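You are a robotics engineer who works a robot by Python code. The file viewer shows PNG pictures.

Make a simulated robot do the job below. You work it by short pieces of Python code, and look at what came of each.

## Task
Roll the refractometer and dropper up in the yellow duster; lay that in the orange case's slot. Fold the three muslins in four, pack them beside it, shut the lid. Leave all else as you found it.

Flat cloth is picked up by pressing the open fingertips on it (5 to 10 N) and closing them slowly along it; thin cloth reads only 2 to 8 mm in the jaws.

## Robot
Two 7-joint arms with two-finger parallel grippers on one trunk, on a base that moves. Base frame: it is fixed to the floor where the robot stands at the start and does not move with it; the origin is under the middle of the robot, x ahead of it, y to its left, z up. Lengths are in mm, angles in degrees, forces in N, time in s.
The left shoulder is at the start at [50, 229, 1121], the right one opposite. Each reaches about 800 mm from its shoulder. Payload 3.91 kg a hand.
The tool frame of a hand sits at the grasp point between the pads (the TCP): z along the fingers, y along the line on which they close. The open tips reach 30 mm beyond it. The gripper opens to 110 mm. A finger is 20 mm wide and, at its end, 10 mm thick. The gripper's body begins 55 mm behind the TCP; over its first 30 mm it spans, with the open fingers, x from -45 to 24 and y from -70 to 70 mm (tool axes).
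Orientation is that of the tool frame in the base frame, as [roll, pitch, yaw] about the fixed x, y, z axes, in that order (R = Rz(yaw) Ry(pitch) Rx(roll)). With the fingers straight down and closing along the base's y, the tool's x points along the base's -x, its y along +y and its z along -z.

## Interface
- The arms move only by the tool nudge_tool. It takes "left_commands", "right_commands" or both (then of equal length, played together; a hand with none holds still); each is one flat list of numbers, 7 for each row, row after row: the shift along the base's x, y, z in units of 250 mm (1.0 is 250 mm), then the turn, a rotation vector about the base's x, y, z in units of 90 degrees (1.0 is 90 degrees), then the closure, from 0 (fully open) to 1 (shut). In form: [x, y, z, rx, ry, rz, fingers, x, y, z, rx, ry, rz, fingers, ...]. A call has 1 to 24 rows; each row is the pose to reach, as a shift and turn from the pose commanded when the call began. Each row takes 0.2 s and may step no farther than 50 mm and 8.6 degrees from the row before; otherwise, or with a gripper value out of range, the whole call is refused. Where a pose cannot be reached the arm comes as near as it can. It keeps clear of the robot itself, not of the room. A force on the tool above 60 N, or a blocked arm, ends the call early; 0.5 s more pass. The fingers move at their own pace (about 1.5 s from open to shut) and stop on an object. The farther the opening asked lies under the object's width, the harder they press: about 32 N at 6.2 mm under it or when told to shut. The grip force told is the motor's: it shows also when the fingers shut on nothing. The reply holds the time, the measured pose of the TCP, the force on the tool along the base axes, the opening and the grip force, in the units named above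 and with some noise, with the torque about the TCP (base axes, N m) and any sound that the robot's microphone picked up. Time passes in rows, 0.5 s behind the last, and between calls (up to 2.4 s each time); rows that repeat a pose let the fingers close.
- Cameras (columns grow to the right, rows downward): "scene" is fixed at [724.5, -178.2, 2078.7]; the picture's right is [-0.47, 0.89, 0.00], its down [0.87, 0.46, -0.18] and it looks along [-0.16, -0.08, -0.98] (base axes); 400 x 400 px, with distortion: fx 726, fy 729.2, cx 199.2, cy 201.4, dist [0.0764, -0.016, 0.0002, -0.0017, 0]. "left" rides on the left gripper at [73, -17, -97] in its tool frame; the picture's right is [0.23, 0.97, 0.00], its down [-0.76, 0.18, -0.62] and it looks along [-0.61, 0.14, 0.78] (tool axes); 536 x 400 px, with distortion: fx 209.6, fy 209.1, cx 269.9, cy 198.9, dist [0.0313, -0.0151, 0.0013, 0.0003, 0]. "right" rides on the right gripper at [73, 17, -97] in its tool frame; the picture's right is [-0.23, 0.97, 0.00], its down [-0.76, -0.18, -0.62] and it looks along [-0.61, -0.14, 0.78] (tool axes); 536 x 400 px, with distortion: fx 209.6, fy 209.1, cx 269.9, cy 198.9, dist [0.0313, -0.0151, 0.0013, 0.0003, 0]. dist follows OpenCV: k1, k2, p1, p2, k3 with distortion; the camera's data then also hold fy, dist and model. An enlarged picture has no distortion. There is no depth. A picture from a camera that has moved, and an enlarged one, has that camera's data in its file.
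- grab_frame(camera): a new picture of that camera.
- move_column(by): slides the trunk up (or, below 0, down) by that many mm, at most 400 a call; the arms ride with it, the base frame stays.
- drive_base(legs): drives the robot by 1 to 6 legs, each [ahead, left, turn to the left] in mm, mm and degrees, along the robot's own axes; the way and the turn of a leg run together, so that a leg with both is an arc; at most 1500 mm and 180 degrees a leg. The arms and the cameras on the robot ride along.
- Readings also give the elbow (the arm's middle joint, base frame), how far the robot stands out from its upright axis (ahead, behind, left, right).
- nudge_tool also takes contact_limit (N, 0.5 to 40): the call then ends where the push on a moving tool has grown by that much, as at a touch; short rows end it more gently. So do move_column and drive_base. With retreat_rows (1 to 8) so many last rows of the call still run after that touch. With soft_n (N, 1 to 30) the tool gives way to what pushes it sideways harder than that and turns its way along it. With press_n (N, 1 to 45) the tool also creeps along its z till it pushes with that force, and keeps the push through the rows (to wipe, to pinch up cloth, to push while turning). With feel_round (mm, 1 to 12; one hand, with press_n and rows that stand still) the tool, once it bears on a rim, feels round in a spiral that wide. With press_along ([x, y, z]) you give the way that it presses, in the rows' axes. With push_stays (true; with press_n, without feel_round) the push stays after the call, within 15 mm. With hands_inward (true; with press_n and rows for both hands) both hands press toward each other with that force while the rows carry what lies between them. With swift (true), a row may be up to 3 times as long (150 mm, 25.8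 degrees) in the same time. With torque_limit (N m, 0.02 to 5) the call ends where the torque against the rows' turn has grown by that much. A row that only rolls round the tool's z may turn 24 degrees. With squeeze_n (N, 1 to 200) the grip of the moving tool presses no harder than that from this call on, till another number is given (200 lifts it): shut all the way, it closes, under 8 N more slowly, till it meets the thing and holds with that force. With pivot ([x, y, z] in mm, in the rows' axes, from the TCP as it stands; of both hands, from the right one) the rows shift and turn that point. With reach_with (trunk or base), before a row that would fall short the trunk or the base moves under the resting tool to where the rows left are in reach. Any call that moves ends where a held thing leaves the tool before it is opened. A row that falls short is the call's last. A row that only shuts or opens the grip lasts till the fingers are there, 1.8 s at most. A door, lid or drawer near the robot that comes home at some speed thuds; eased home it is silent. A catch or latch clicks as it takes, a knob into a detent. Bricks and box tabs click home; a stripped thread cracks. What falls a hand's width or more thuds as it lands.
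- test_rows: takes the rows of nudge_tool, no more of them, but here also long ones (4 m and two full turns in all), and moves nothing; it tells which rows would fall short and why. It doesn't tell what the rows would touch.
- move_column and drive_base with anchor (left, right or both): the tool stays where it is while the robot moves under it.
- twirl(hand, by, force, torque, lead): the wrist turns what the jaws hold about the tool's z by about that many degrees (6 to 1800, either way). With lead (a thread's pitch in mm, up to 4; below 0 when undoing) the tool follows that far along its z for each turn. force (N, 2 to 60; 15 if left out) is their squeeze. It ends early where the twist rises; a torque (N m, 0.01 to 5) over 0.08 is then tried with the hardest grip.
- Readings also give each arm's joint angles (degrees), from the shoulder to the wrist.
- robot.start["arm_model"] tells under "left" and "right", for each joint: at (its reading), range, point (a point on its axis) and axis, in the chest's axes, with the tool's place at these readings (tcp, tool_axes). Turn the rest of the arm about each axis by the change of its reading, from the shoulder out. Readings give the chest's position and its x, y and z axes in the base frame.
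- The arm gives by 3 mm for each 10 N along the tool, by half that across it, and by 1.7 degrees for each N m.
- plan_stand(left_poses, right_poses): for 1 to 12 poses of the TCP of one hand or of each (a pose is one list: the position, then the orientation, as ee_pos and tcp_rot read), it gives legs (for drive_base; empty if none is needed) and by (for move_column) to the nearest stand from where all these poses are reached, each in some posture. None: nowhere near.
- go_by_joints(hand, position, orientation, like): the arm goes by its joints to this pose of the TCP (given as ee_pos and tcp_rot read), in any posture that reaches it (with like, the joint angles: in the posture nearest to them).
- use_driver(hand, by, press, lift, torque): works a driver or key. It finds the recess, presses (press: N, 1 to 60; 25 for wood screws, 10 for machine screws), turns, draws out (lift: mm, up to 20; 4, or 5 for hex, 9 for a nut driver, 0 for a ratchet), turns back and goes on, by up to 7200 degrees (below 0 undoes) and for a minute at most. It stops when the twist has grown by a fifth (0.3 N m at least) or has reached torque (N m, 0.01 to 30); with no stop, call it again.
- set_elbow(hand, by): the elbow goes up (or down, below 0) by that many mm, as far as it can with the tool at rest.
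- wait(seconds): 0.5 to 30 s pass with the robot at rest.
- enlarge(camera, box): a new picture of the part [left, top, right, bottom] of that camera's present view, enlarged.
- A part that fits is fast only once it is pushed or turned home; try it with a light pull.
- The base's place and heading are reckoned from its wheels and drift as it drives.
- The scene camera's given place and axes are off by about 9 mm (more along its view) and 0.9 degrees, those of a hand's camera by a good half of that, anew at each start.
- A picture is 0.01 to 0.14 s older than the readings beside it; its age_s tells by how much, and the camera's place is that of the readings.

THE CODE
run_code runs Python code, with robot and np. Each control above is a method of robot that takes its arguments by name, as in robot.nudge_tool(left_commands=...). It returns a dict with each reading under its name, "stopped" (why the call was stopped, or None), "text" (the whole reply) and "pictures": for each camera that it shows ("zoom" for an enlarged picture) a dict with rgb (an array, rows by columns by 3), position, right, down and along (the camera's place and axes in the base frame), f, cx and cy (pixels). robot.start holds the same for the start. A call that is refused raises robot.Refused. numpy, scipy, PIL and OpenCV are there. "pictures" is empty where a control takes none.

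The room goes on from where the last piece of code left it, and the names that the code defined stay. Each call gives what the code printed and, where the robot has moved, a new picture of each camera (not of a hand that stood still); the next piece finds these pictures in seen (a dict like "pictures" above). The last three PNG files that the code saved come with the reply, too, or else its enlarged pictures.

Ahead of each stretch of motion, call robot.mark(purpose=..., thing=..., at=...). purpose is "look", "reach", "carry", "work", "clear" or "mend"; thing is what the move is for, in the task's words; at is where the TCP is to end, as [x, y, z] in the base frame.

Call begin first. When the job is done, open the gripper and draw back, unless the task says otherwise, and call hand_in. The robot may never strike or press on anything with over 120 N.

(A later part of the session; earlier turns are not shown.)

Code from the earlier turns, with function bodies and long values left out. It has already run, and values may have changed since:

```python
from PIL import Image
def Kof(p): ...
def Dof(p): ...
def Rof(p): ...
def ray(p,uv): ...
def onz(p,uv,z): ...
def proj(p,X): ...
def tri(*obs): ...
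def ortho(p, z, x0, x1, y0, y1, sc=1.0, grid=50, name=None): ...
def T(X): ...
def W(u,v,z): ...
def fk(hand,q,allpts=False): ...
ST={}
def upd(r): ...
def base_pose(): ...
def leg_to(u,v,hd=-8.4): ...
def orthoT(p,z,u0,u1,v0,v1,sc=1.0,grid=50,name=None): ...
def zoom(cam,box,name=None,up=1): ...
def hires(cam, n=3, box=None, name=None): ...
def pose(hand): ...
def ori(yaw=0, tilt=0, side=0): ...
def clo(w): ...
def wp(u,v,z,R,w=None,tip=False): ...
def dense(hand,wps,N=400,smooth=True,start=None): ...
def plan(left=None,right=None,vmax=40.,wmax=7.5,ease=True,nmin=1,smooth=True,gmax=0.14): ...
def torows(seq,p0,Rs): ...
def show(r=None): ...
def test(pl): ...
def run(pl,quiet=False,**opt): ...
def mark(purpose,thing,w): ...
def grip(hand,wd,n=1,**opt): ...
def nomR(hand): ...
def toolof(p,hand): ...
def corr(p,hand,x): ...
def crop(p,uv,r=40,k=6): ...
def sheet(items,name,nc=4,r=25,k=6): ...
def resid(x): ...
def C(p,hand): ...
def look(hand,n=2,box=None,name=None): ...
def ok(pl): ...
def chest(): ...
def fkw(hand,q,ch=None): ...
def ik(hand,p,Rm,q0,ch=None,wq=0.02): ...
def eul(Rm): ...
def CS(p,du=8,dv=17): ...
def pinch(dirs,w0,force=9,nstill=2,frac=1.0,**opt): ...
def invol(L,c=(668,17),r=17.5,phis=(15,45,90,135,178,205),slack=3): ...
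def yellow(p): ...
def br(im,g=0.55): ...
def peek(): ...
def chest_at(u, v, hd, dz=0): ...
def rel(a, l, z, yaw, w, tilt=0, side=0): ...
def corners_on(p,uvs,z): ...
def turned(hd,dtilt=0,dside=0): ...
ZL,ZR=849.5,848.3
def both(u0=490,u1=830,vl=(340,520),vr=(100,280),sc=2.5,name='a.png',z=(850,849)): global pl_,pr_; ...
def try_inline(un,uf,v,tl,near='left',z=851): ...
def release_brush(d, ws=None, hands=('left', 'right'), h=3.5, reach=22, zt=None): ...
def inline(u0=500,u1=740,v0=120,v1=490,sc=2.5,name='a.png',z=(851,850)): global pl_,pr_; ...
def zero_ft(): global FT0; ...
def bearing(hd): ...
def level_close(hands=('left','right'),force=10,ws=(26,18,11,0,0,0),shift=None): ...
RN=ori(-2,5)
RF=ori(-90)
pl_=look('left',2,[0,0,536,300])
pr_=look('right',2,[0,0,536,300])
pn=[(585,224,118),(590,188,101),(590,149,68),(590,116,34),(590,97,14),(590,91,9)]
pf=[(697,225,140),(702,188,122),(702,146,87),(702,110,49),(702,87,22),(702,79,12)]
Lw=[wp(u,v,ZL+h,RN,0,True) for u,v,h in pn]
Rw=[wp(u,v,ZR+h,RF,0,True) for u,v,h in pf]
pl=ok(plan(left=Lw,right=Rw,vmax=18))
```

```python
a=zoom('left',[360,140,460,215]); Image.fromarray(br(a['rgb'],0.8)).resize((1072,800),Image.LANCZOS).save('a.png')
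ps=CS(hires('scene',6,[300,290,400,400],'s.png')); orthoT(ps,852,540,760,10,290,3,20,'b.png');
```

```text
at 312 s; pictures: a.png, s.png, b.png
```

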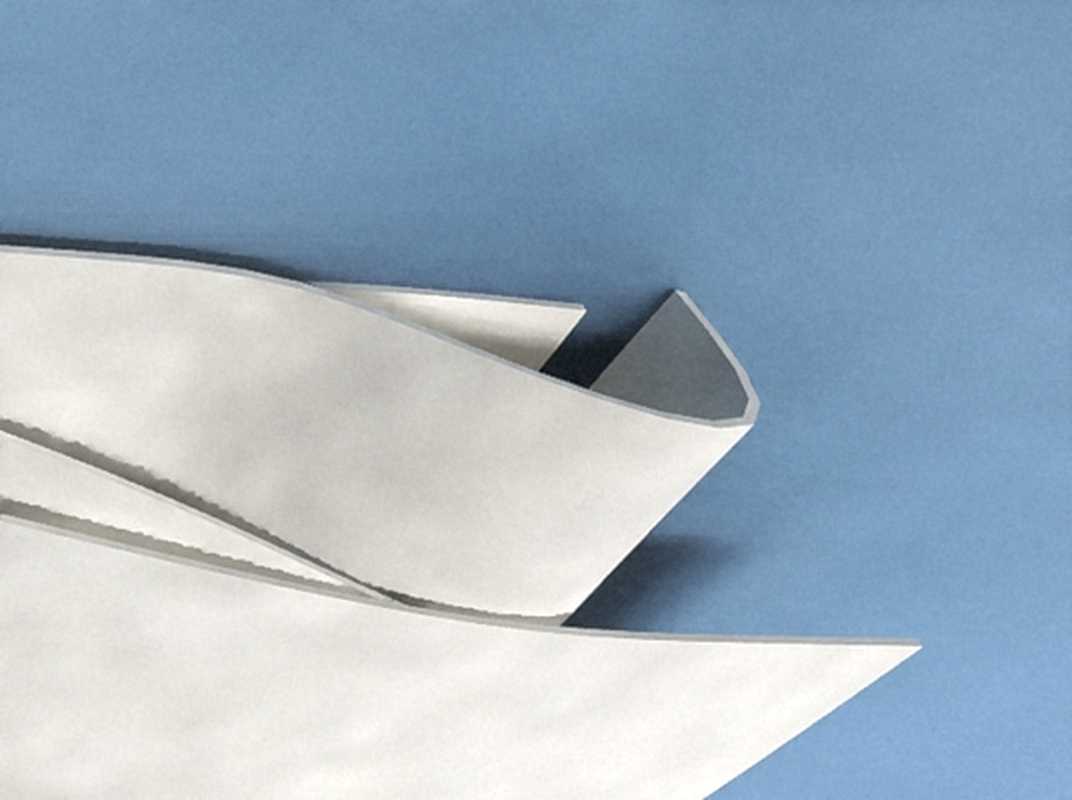

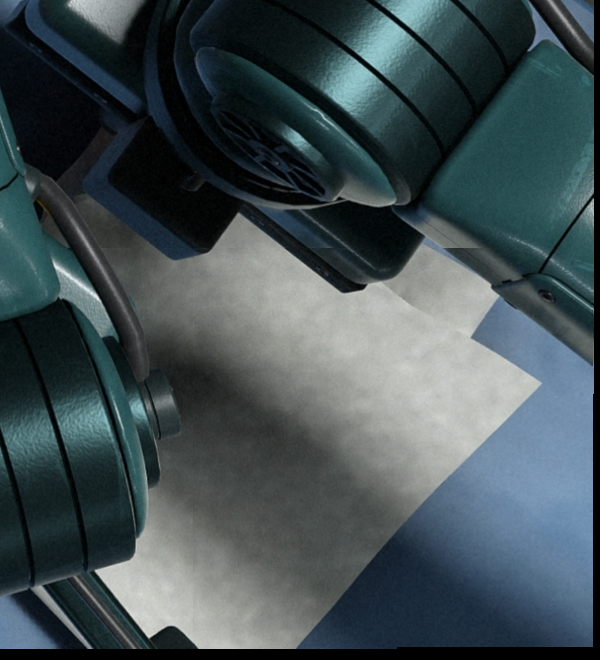

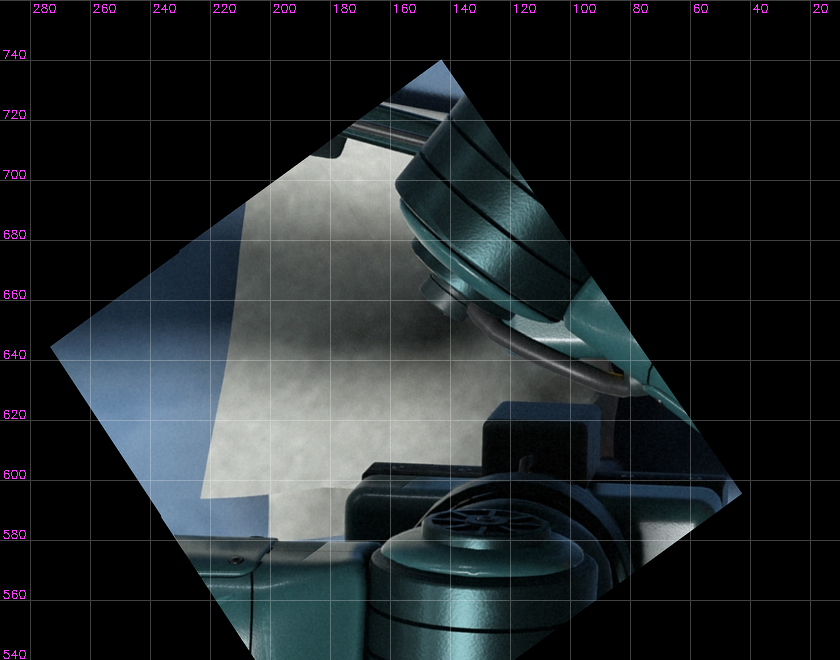

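```python
def RNs(s): return ori(-2,5,s)
Lr=[wp(591,85,ZL+9,RNs(-2.5),0,True),wp(591,76,ZL+8,RNs(-5),0,True),wp(591,70,ZL+8,RNs(-7),0,True),
    wp(591,66,ZL+8,RNs(-8.5),12,True),wp(591,61,ZL+8,RNs(-10),20,True),wp(591,50,ZL+8,RNs(-13),20,True),wp(591,40,ZL+9,RNs(-16),20,True),wp(591,36,ZL+20,RNs(-17),20,True),wp(591,50,ZL+45,RNs(-13),24,True)]
Rr=[wp(702,71,ZR+11,RF,0,True),wp(702,62,ZR+10,RF,0,True),wp(702,56,ZR+9,RF,0,True),
    wp(706,55,ZR+9,RF,12,True),wp(710,54,ZR+9,RF,20,True),wp(718,53,ZR+9,RF,20,True),wp(724,52,ZR+12,RF,20,True),wp(726,52,ZR+24,RF,20,True),wp(722,60,ZR+48,RF,24,True)]
pl=ok({'left':Lr,'right':Rr})
mark('clear','white muslin',Lr[-1])
r=run(pl)
inline(540,760,10,290); Image.fromarray(np.vstack([pl_['rgb'],pr_['rgb']])).save('b.png')
```

```text
L tcp [587.2  55.1 923.5] tip [589.8  48.3 894.4] z [0.09, -0.23, -0.97] y [0.04, 0.97, -0.22] F [-0.1 -0.3  0.2] w 23.4 gf 0.0 q [85, -23, -88, 71, -102, 80, -87] elb [ 575.1  398.4 1096.8]
R tcp [721.8  60.1 925.9] tip [721.7  60.1 895.9] z [-0.0, 0.0, -1.0] y [1.0, 0.0, -0.0] F [-0.2  0.2  0.4] w 24.0 gf 0.0 q [90, 50, -90, 98, -90, 89, -43] elb [ 502.9 -146.2 1120. ]
t 314.3 chest [ 245.9  312.2 1122. ] stopped None
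left joints allow a turn about the tool's z of: [80.0, -260.0]
right joints allow a turn about the tool's z of: [210.0, -120.0]
at 314 s; pictures: scene, right, left, a.png, b.png
```

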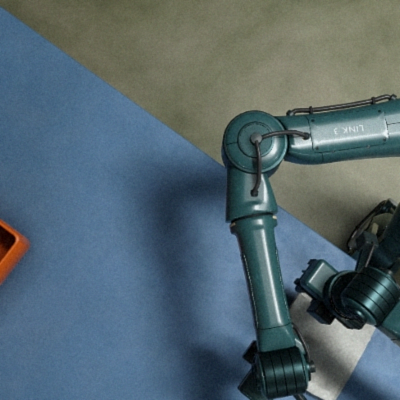

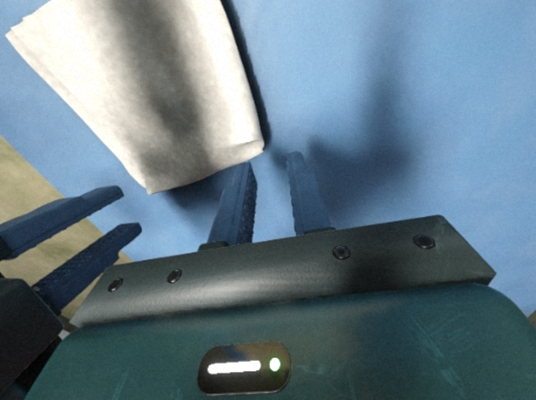

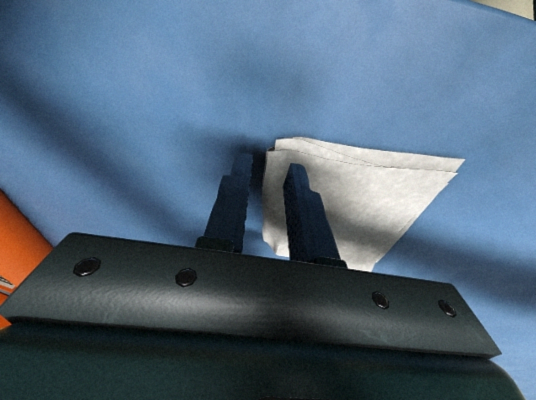

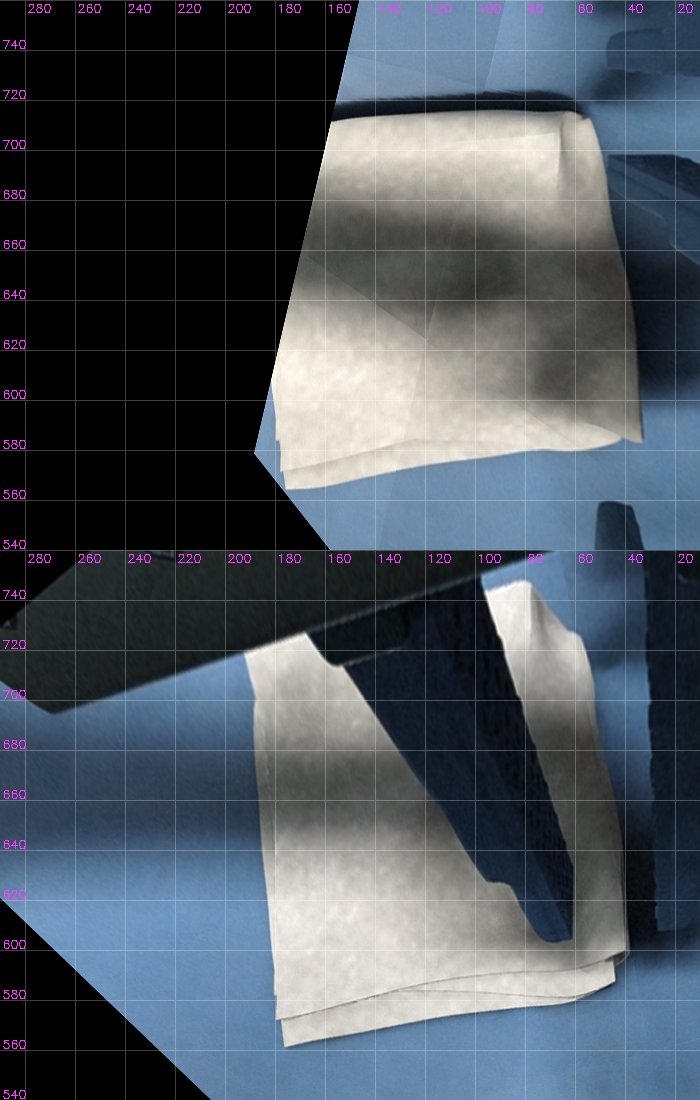

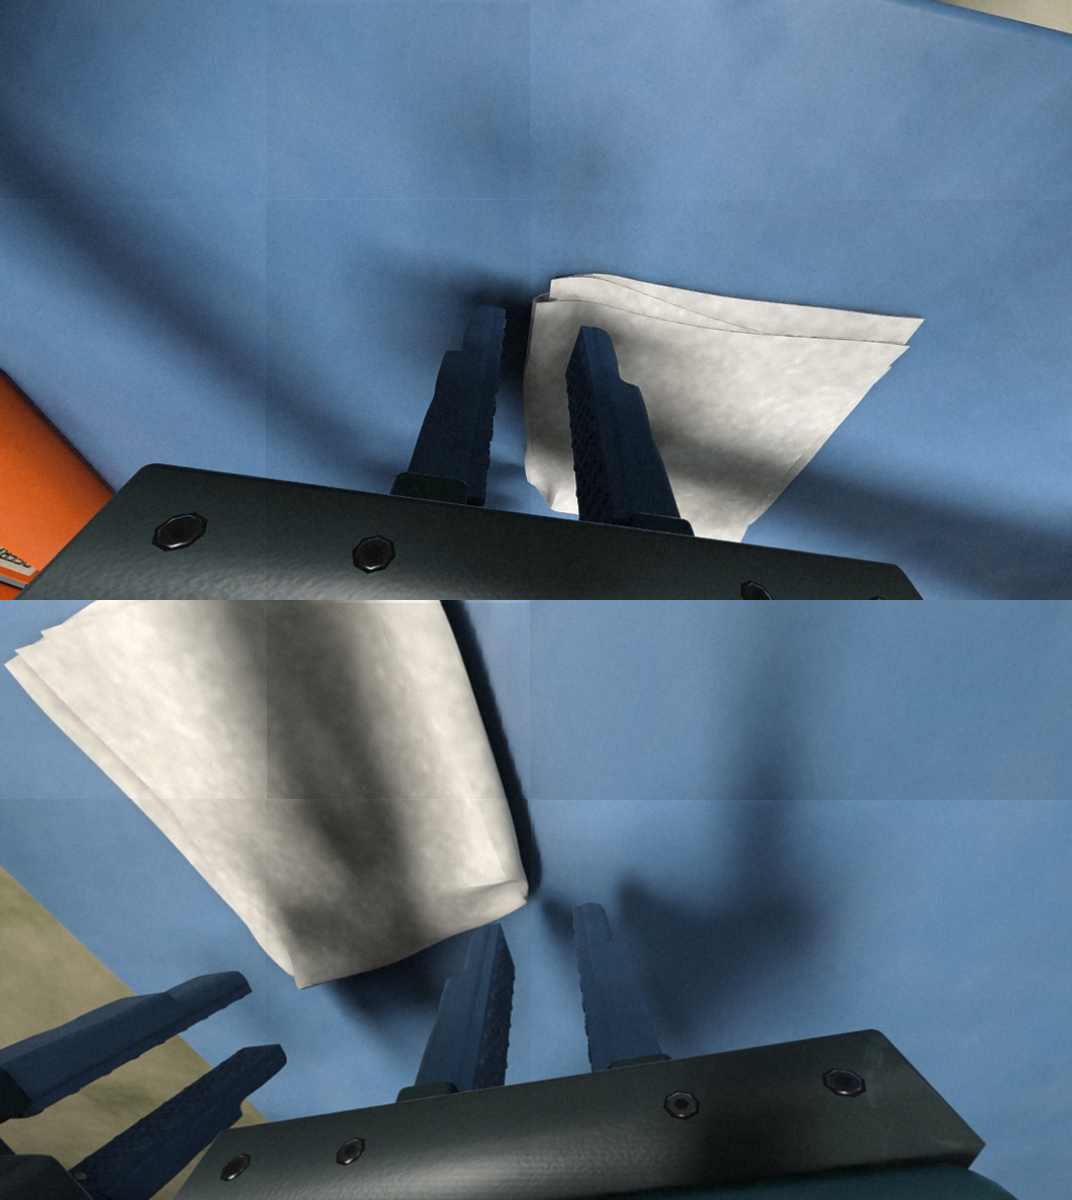

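```python
RL=ori(90,-0.35);RR=ori(-90)
Lw=[wp(595,130,935,ori(5,4,-5),28,True),wp(630,450,965,ori(55,1),34,True),wp(660,765,905,RL,34,True)]
Rw=[wp(722,80,930,RF,28,True),wp(715,250,960,RR,34,True),wp(651,508,904,RR,34,True)]
pl=ok(plan(left=Lw,right=Rw,vmax=46))
mark('reach','cream muslin',wp(651,508,849,RR,34,True))
r=run(pl)
both(480,840,(700,840),(440,580))
ps=CS(hires('scene',6,[260,260,400,400],'s.png'))
```

```text
L tcp [659.6 766.2 934.9] tip [659.6 766.3 904.9] z [-0.0, 0.0, -1.0] y [-1.0, 0.0, 0.0] F [-0.4 -0.1  0.3] w 35.1 gf 0.0 q [80, 82, -78, 100, -91, 92, -71] elb [ 369.8  843.  1114.1]
R tcp [651.1 508.3 933.9] tip [651.1 508.2 903.9] z [0.0, -0.0, -1.0] y [1.0, 0.0, 0.0] F [-0.   0.1  0.3] w 34.5 gf 0.1 q [92, -23, -92, 56, -87, 89, -12] elb [ 571.2  218.7 1129.1]
t 318.5 chest [ 245.9  312.1 1121.1] stopped None
left joints allow a turn about the tool's z of: [100.0, -240.0]
right joints allow a turn about the tool's z of: [180.0, -160.0]
at 319 s; pictures: scene, right, left, a.png, s.png
```

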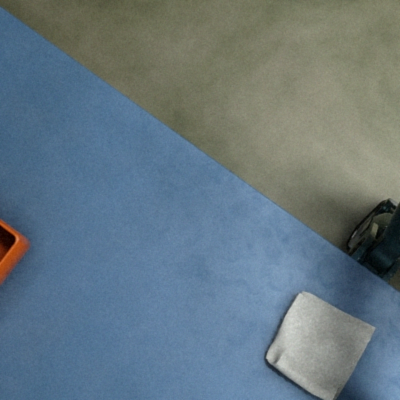

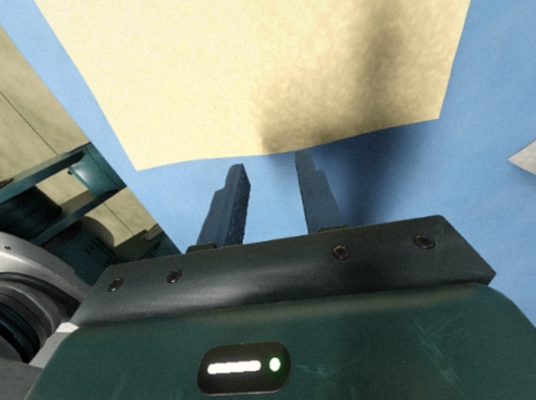

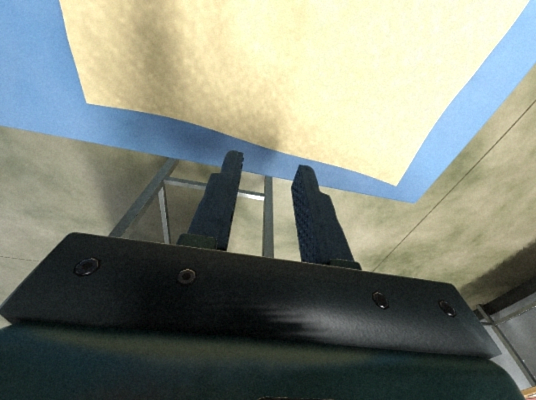

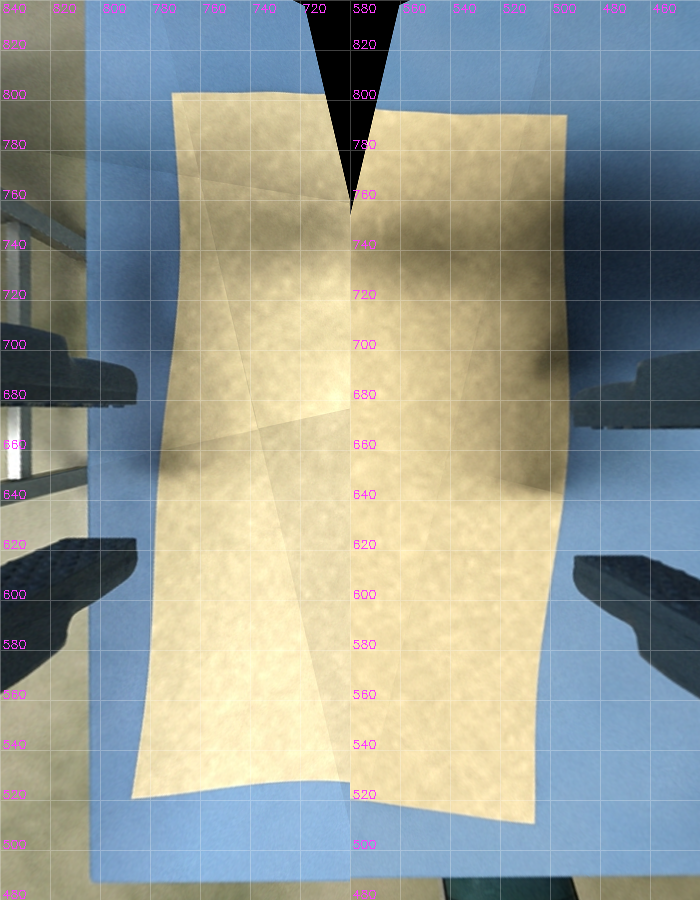

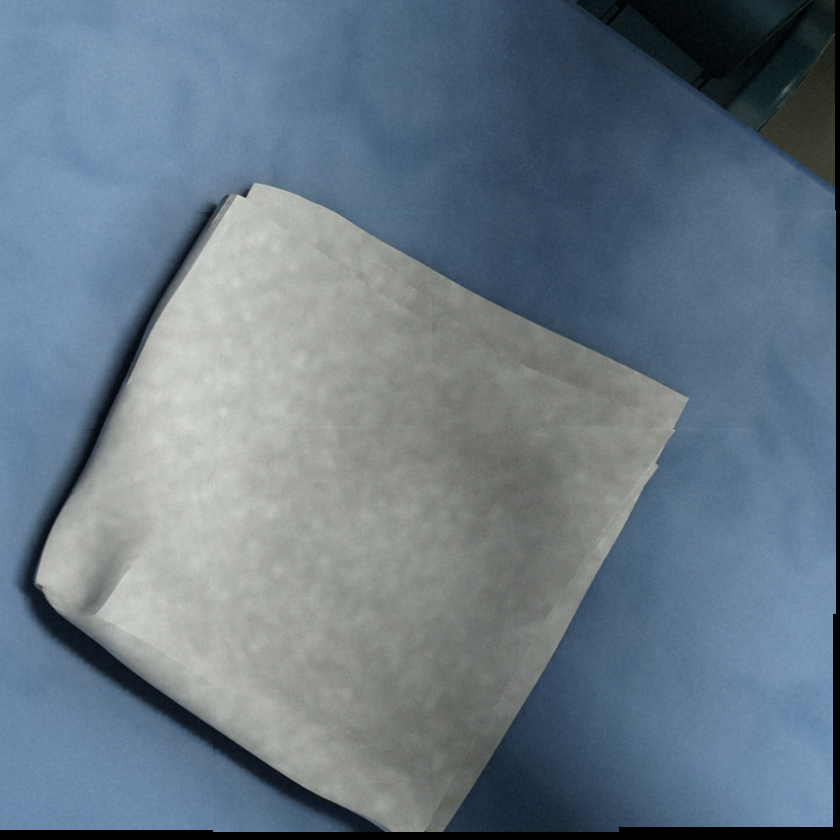

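```python
zero_ft()
RL=ori(87.8,-0.2);RR=ori(-92.2)
Lw=[wp(662,762,860,RL,None,True),wp(662,762,847.3,RL,None,True)]
Rw=[wp(652,506.5,859,RR,None,True),wp(652,506.5,846.2,RR,None,True)]
mark('reach','cream muslin',Rw[-1])
r=run(ok(plan(left=Lw,right=Rw,vmax=14)))
for h in('left','right'): print(h,bearing(h)[:2],ST[h+'_ft_torque'])
```

```text
L tcp [662.7 761.2 880.3] tip [662.6 761.2 850.3] z [-0.0, 0.0, -1.0] y [-1.0, 0.03, 0.0] F [-0.2  0.3  6.8] w 32.1 gf 0.2 q [78, 80, -86, 98, -93, 83, -73] elb [ 376.1  840.9 1107.8]
R tcp [651.9 506.5 879. ] tip [651.9 506.5 849. ] z [0.0, 0.0, -1.0] y [1.0, -0.04, -0.0] F [0.2 0.3 7.8] w 31.8 gf 0.7 q [86, -23, -96, 55, -90, 84, -10] elb [ 570.   218.8 1100. ]
t 320.3 chest [ 245.4  311.6 1121. ] stopped None
left joints allow a turn about the tool's z of: [100.0, -240.0]
right joints allow a turn about the tool's z of: [180.0, -160.0]
left (np.float64(6.5), np.float64(2.621853418880198)) [0.0, -0.05, 0.01]
right (np.float64(7.5), np.float64(-10.613970949223244)) [-0.02, 0.08, 0.01]
at 320 s; pictures: scene, right, left
```

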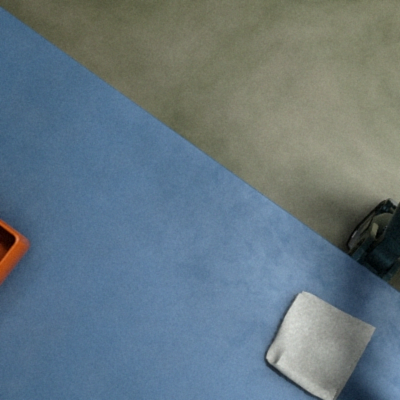

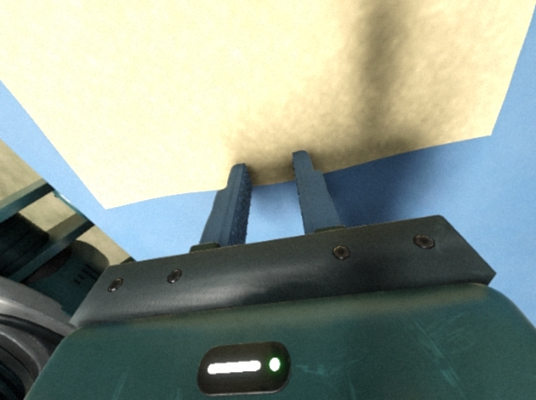

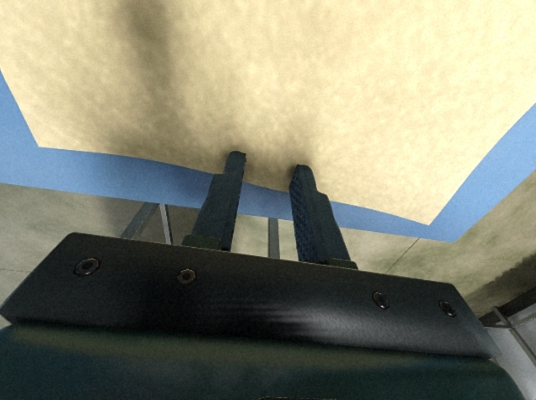

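```python
mark('reach','cream muslin',pose('right')[0])
r=level_close(ws=(24,17,10,0,0,0))
peek();
```

```text
left F 6.5 e 3 turn 0.05
right F 7.5 e -11 turn -0.19
L tcp [663.5 761.1 880.3] tip [663.4 761.2 850.3] z [-0.01, 0.0, -1.0] y [-1.0, 0.04, 0.01] F [ 0.5 -0.7  7.9] w 2.1 gf 13.4 q [78, 80, -86, 98, -93, 83, -73] elb [ 378.2  840.3 1107. ]
R tcp [651.8 506.4 879. ] tip [651.9 506.5 849. ] z [0.0, 0.01, -1.0] y [1.0, -0.04, 0.0] F [0.5 0.6 9. ] w 2.1 gf 11.1 q [86, -23, -96, 56, -90, 84, -10] elb [ 571.2  217.8 1100.1]
t 327.8 chest [ 245.4  311.4 1120.8] stopped None
left_mean force: [0.24, -0.65, 7.84]
right_mean force: [0.63, 0.57, 9.14]
left joints allow a turn about the tool's z of: [100.0, -240.0]
right joints allow a turn about the tool's z of: [180.0, -160.0]
at 328 s; pictures: scene, right, left, a.png
```

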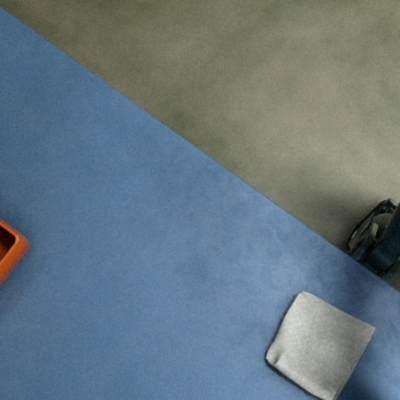

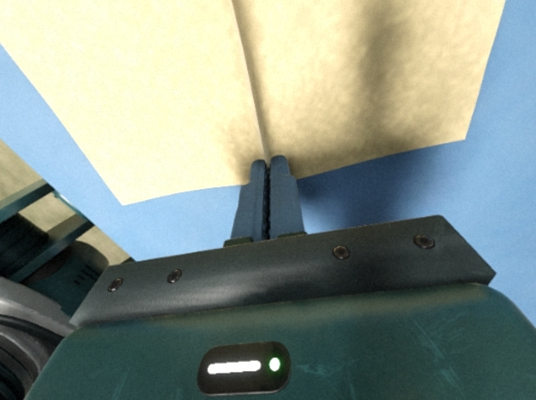

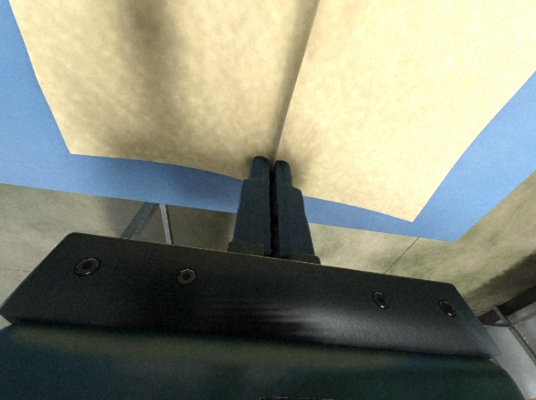

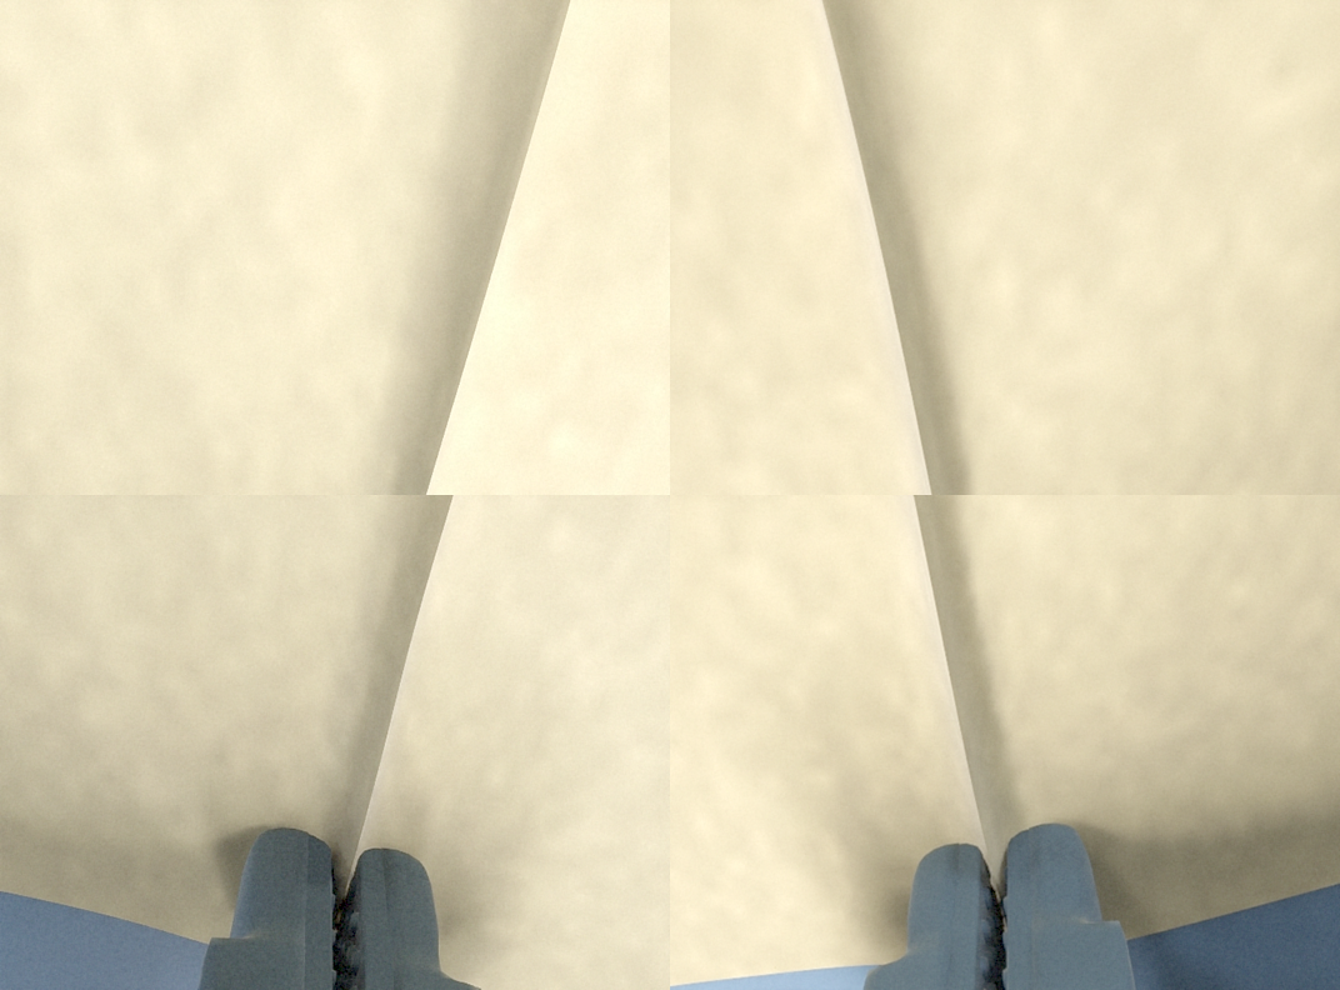

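```python
print(pose('left'),pose('right'))
```

```text
(array([767.6, 656. , 880.3]), array([[-0.2, -1. , -0. ],
       [-1. ,  0.2,  0. ],
       [-0. ,  0. , -1. ]])) (array([718.8, 405.7, 879. ]), array([[ 0.2,  1. ,  0. ],
       [ 1. , -0.2,  0. ],
       [ 0. ,  0. , -1. ]]))
at 328 s; pictures: none, as the robot has not moved
```

```python
s=robot.grab_frame(camera='scene')['pictures']['scene']
Image.fromarray(s['rgb']).resize((1000,1000),Image.BICUBIC).save('s.png')
pl_=look('left',2,[0,0,536,400]); pr_=look('right',2,[0,0,536,400])
Image.fromarray(np.hstack([pl_['rgb'],pr_['rgb']])).resize((1800,672)).save('b.png')
print(ST.keys())
```

```text
dict_keys(['stopped', 't', 'left_ee_pos', 'left_tcp_rot', 'left_force', 'left_ft_torque', 'left_gripper_width', 'left_finger_force', 'left_joint angles', 'left_elbow', 'right_ee_pos', 'right_tcp_rot', 'right_force', 'right_ft_torque', 'right_gripper_width', 'right_finger_force', 'right_joint angles', 'right_elbow', 'trunk travel left (down, up)', 'robot x, y, heading', 'stands out', 'chest position', 'chest axes', 'arm_model', "left joints allow a turn about the tool's z of", "right joints allow a turn about the tool's z of", 'left_mean force', 'right_mean force', 'left hand out of reach, approached as far as the arm can', 'stopped in row 6 (left hand)', 'stopped in row 5 (right hand)', 'stopped in row 4 (left hand)', 'stopped in row 7 (left hand)'])
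at 328 s; pictures: s.png, b.png
```

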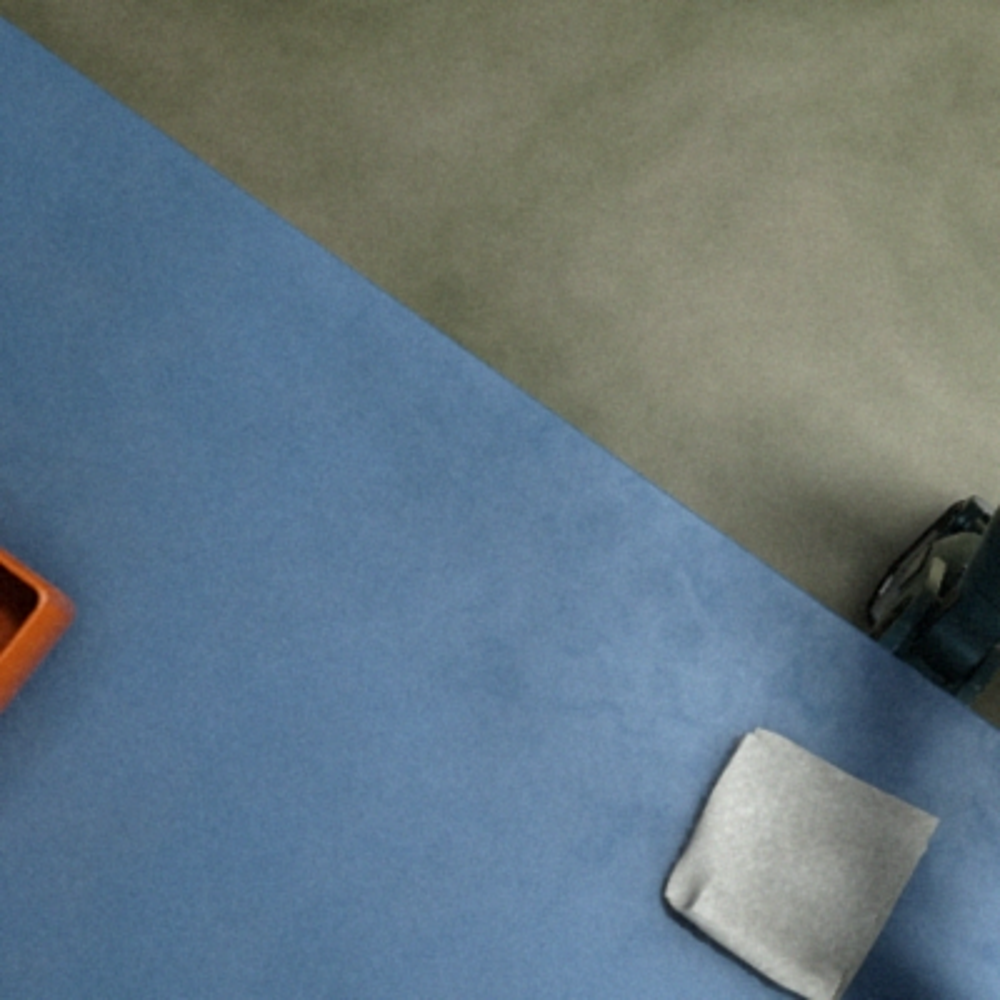

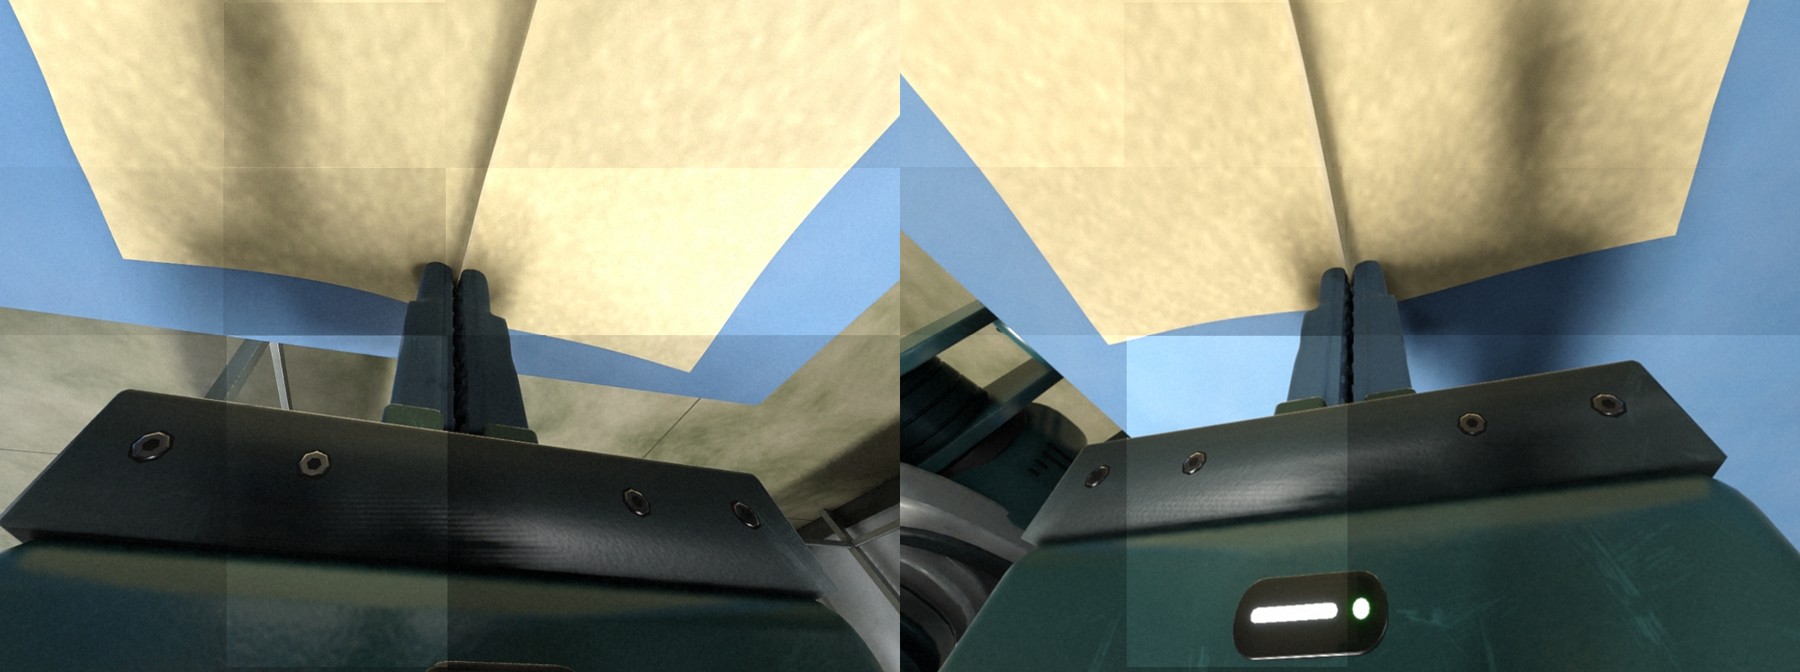

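```python
def tipT(h):
    p,Rm=pose(h); return np.array(T(p+30*Rm[:,2]),float)
a,b=tipT('left'),tipT('right'); half=np.linalg.norm((a-b)[:2])/2; print(half)
def pair(u,v,h,ang,w=0,tilt=0,hl=half):
    d=np.array([-np.sin(np.radians(ang)),np.cos(np.radians(ang))])*hl
    return (wp(u+d[0],v+d[1],ZL+h,ori(90+ang,tilt),w,True),wp(u-d[0],v-d[1],ZR+h,ori(-90+ang,tilt),w,True))
m=(a+b)/2; a0=-np.degrees(np.arctan2(a[0]-b[0],a[1]-b[1])); print(m,a0)
P=[pair(m[0],m[1]-2,30,a0),pair(m[0]-1,m[1]-10,110,a0),pair(m[0]-8,m[1]-40,158,a0*0.8),pair(600,470,166,a0*0.3),pair(570,385,162,0),pair(565,365,150,0)]
pl=ok(plan(left=[p[0] for p in P],right=[p[1] for p in P],vmax=30))
mark('work','cream muslin (first fold)',P[-1][0]); r=run(pl)
```

```text
127.47942718991028
[657.6 633.9 849.7] -2.585194409106613
L tcp [ 563.8  492.7 1025.1] tip [563.5 492.6 995.1] z [-0.01, -0.0, -1.0] y [-1.0, 0.0, 0.01] F [-0.2  0.1  0.4] w 2.1 gf 14.0 q [97, 55, -76, 132, -73, 101, -10] elb [ 496.6  778.9 1148.8]
R tcp [ 565.2  236.9 1024.6] tip [565.  236.6 994.6] z [-0.01, -0.01, -1.0] y [1.0, 0.0, -0.01] F [0.1 0.2 0. ] w 2.1 gf 10.0 q [98, 30, -79, 122, -76, 99, 4] elb [ 566.6  -57.9 1162.8]
t 331.3 chest [ 246.1  312.2 1121.1] stopped None
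left joints allow a turn about the tool's z of: [160.0, -180.0]
right joints allow a turn about the tool's z of: [220.0, -180.0]
at 331 s; pictures: scene, right, left
```

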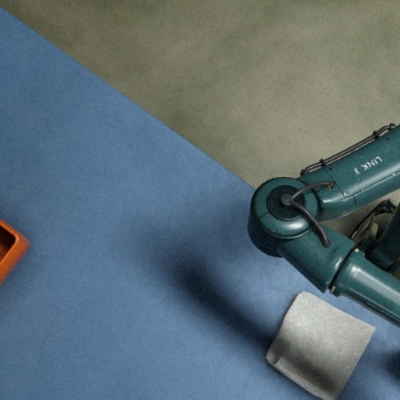

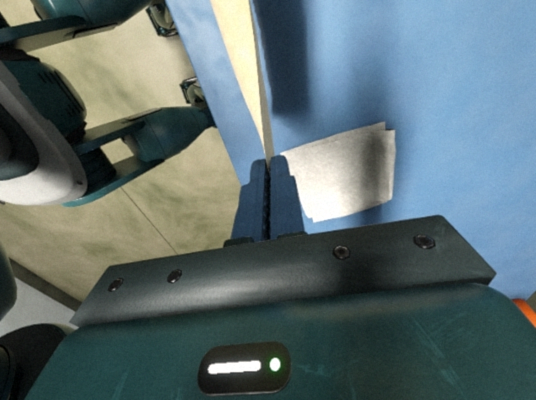

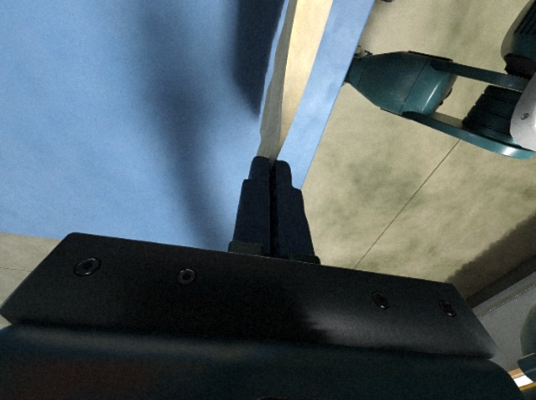

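```python
_=peek()
```

```text
at 332 s; pictures: a.png
```

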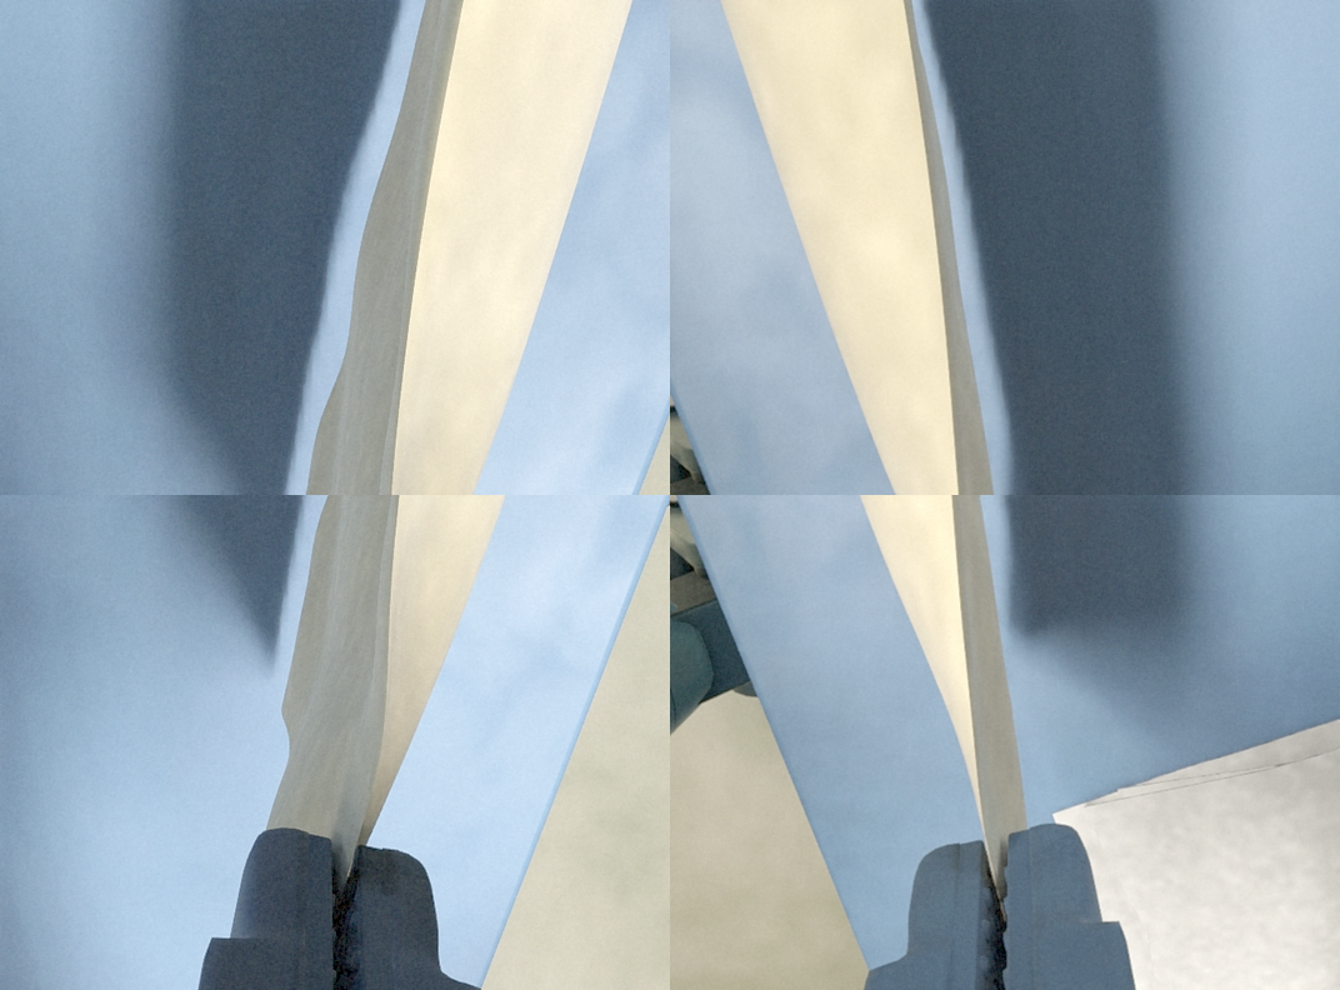

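```python
P=[pair(565+d,365,h,0) for d,h in[(22,128),(52,108),(87,74),(120,38),(143,13),(154,7)]]
pl=ok(plan(left=[p[0] for p in P],right=[p[1] for p in P],vmax=26))
mark('work','cream muslin (first fold)',P[-1][0]); r=run(pl)
both(520,780,(380,540),(190,350))
```

```text
L tcp [719.8 492.3 886.1] tip [719.9 492.3 856.1] z [0.0, 0.0, -1.0] y [-1.0, -0.0, -0.0] F [-0.4 -0.3  0.6] w 2.1 gf 13.8 q [81, 43, -86, 100, -97, 89, -33] elb [ 540.5  733.8 1086.2]
R tcp [719.5 237.9 885.3] tip [719.5 238.  855.3] z [0.0, 0.01, -1.0] y [1.0, -0.0, 0.0] F [0.1 0.4 0.7] w 2.1 gf 10.6 q [84, 24, -90, 91, -96, 88, -24] elb [ 580.5  -29.5 1088. ]
t 334.2 chest [ 246.1  312.2 1121.1] stopped None
left joints allow a turn about the tool's z of: [140.0, -200.0]
right joints allow a turn about the tool's z of: [200.0, -140.0]
at 334 s; pictures: scene, right, left, a.png
```

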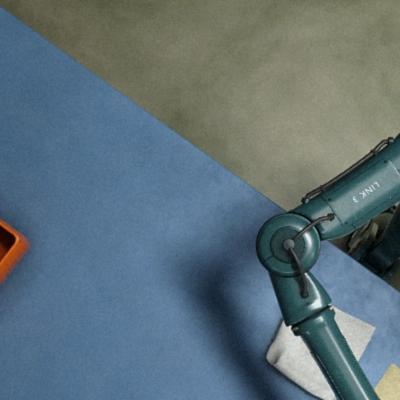

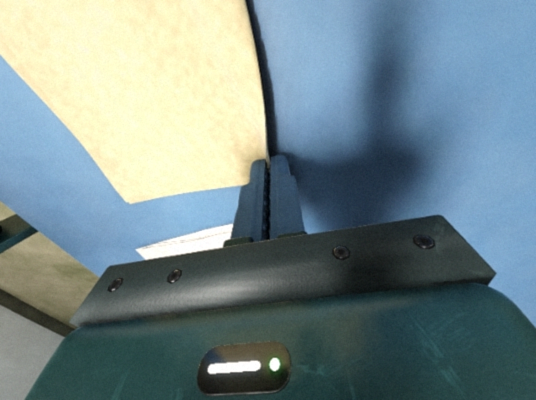

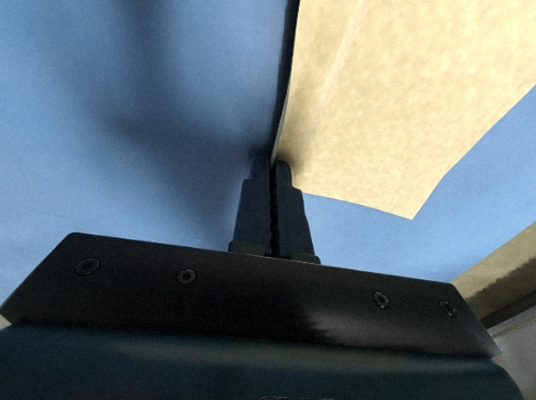

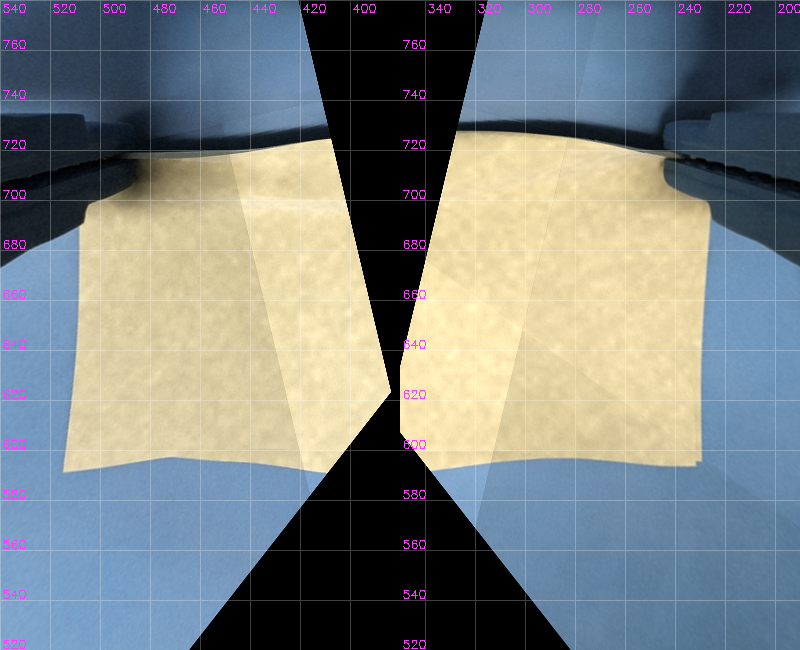

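```python
def orth_zoom(hand,u0,u1,v0,v1,z=851,sc=6,grid=20,n=5):
    p0=C(robot.grab_frame(camera=hand)['pictures'][hand],hand)
    uv=proj(p0,[W(u,v,z) for u in(u0,u1) for v in(v0,v1)])
    box=[max(0,uv[:,0].min()-4),max(0,uv[:,1].min()-4),min(536,uv[:,0].max()+4),min(400,uv[:,1].max()+4)]
    p=look(hand,n,[int(b) for b in box]); return orthoT(p,z,u0,u1,v0,v1,sc,grid)
def stretch(im,lo=2,hi=99.8):
    g=im.astype(float); a,b=np.percentile(g,[lo,hi]); return np.clip((g-a)/(b-a)*255,0,255).astype(np.uint8)
a=orth_zoom('left',570,630,380,530,sc=6,grid=0); b=orth_zoom('right',570,630,215,365,sc=6,grid=0)
Image.fromarray(np.vstack([a,b])).save('a.png')
```

```text
at 334 s; pictures: a.png
```

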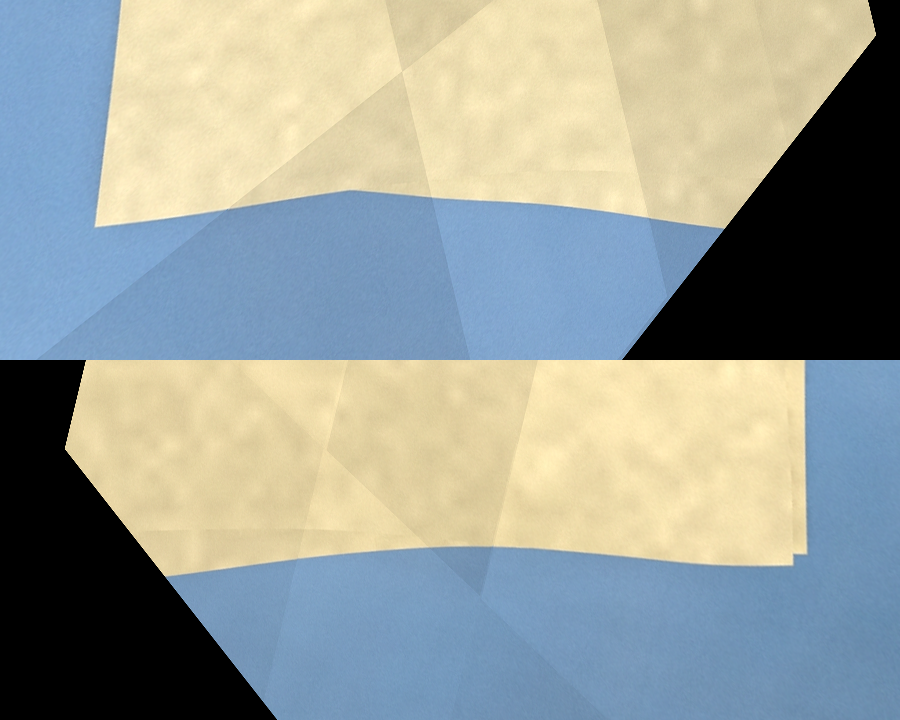

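```python
rb=release_brush((1,0))
Lw=rb['left']+[wp(742,485,ZL+40,ori(84),22,True),wp(665,450,ZL+70,ori(50,2),36,True),wp(612,392,ZL+62,ori(10,4),50,True),wp(606,370,ZL+45,ori(-2,5),53,True)]
Rw=rb['right']+[wp(747,245,ZR+35,ori(-90),22,True),wp(746,280,ZR+58,ori(-90),26,True),wp(740,350,ZR+58,ori(-90),30,True),wp(736,378,ZR+45,ori(-90),30,True)]
pl1=plan(left=rb['left'],right=rb['right'],vmax=9,gmax=0.07,ease=False)
pl=ok(plan(left=Lw,right=Rw,vmax=32,gmax=0.07))
print(len(pl['left']),len(pl1['left']))
for (p,Rm,g),(q,Rq,gq) in zip(pl['left'],pl['right']): print(T(p+30*Rm[:,2]),round(110*(1-g),1),T(q+30*Rq[:,2]))
```

```text
17 6
[720.8 492.3 856.1] 3.8 [720.4 238.  855.3]
[723.2 492.3 856.1] 11.4 [722.9 238.  855.3]
[726.6 492.3 854.7] 19.0 [726.2 238.  853.7]
[746.6 491.2 866.8] 19.3 [747.  238.7 864.8]
[740.7 483.9 891.5] 22.5 [747.  246.2 884.8]
[727.2 476.4 902.8] 25.7 [747.1 253.6 893.6]
[708.8 469.1 911. ] 28.8 [746.9 260.6 899.9]
[689.2 461.6 916.4] 31.8 [746.6 267.8 904. ]
[671.5 453.8 919.2] 34.7 [746.2 275.8 906.1]
[658.2 445.2 919.4] 37.5 [745.7 285.4 906.3]
[646.2 435.6 918.9] 40.3 [745.  296.6 906.3]
[635.3 425.2 917.8] 43.0 [744.2 309.  906.3]
[625.6 414.  916.1] 45.6 [743.1 322.6 906.3]
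[617.5 402.4 913.9] 48.1 [741.6 337.  906.3]
[611.3 390.4 911. ] 50.3 [739.7 352.  906.2]
[607.3 377.1 901. ] 52.1 [737.3 368.9 898.6]
[606.  370.  894.5] 53.0 [736.  378.  893.3]
at 334 s; pictures: scene
```

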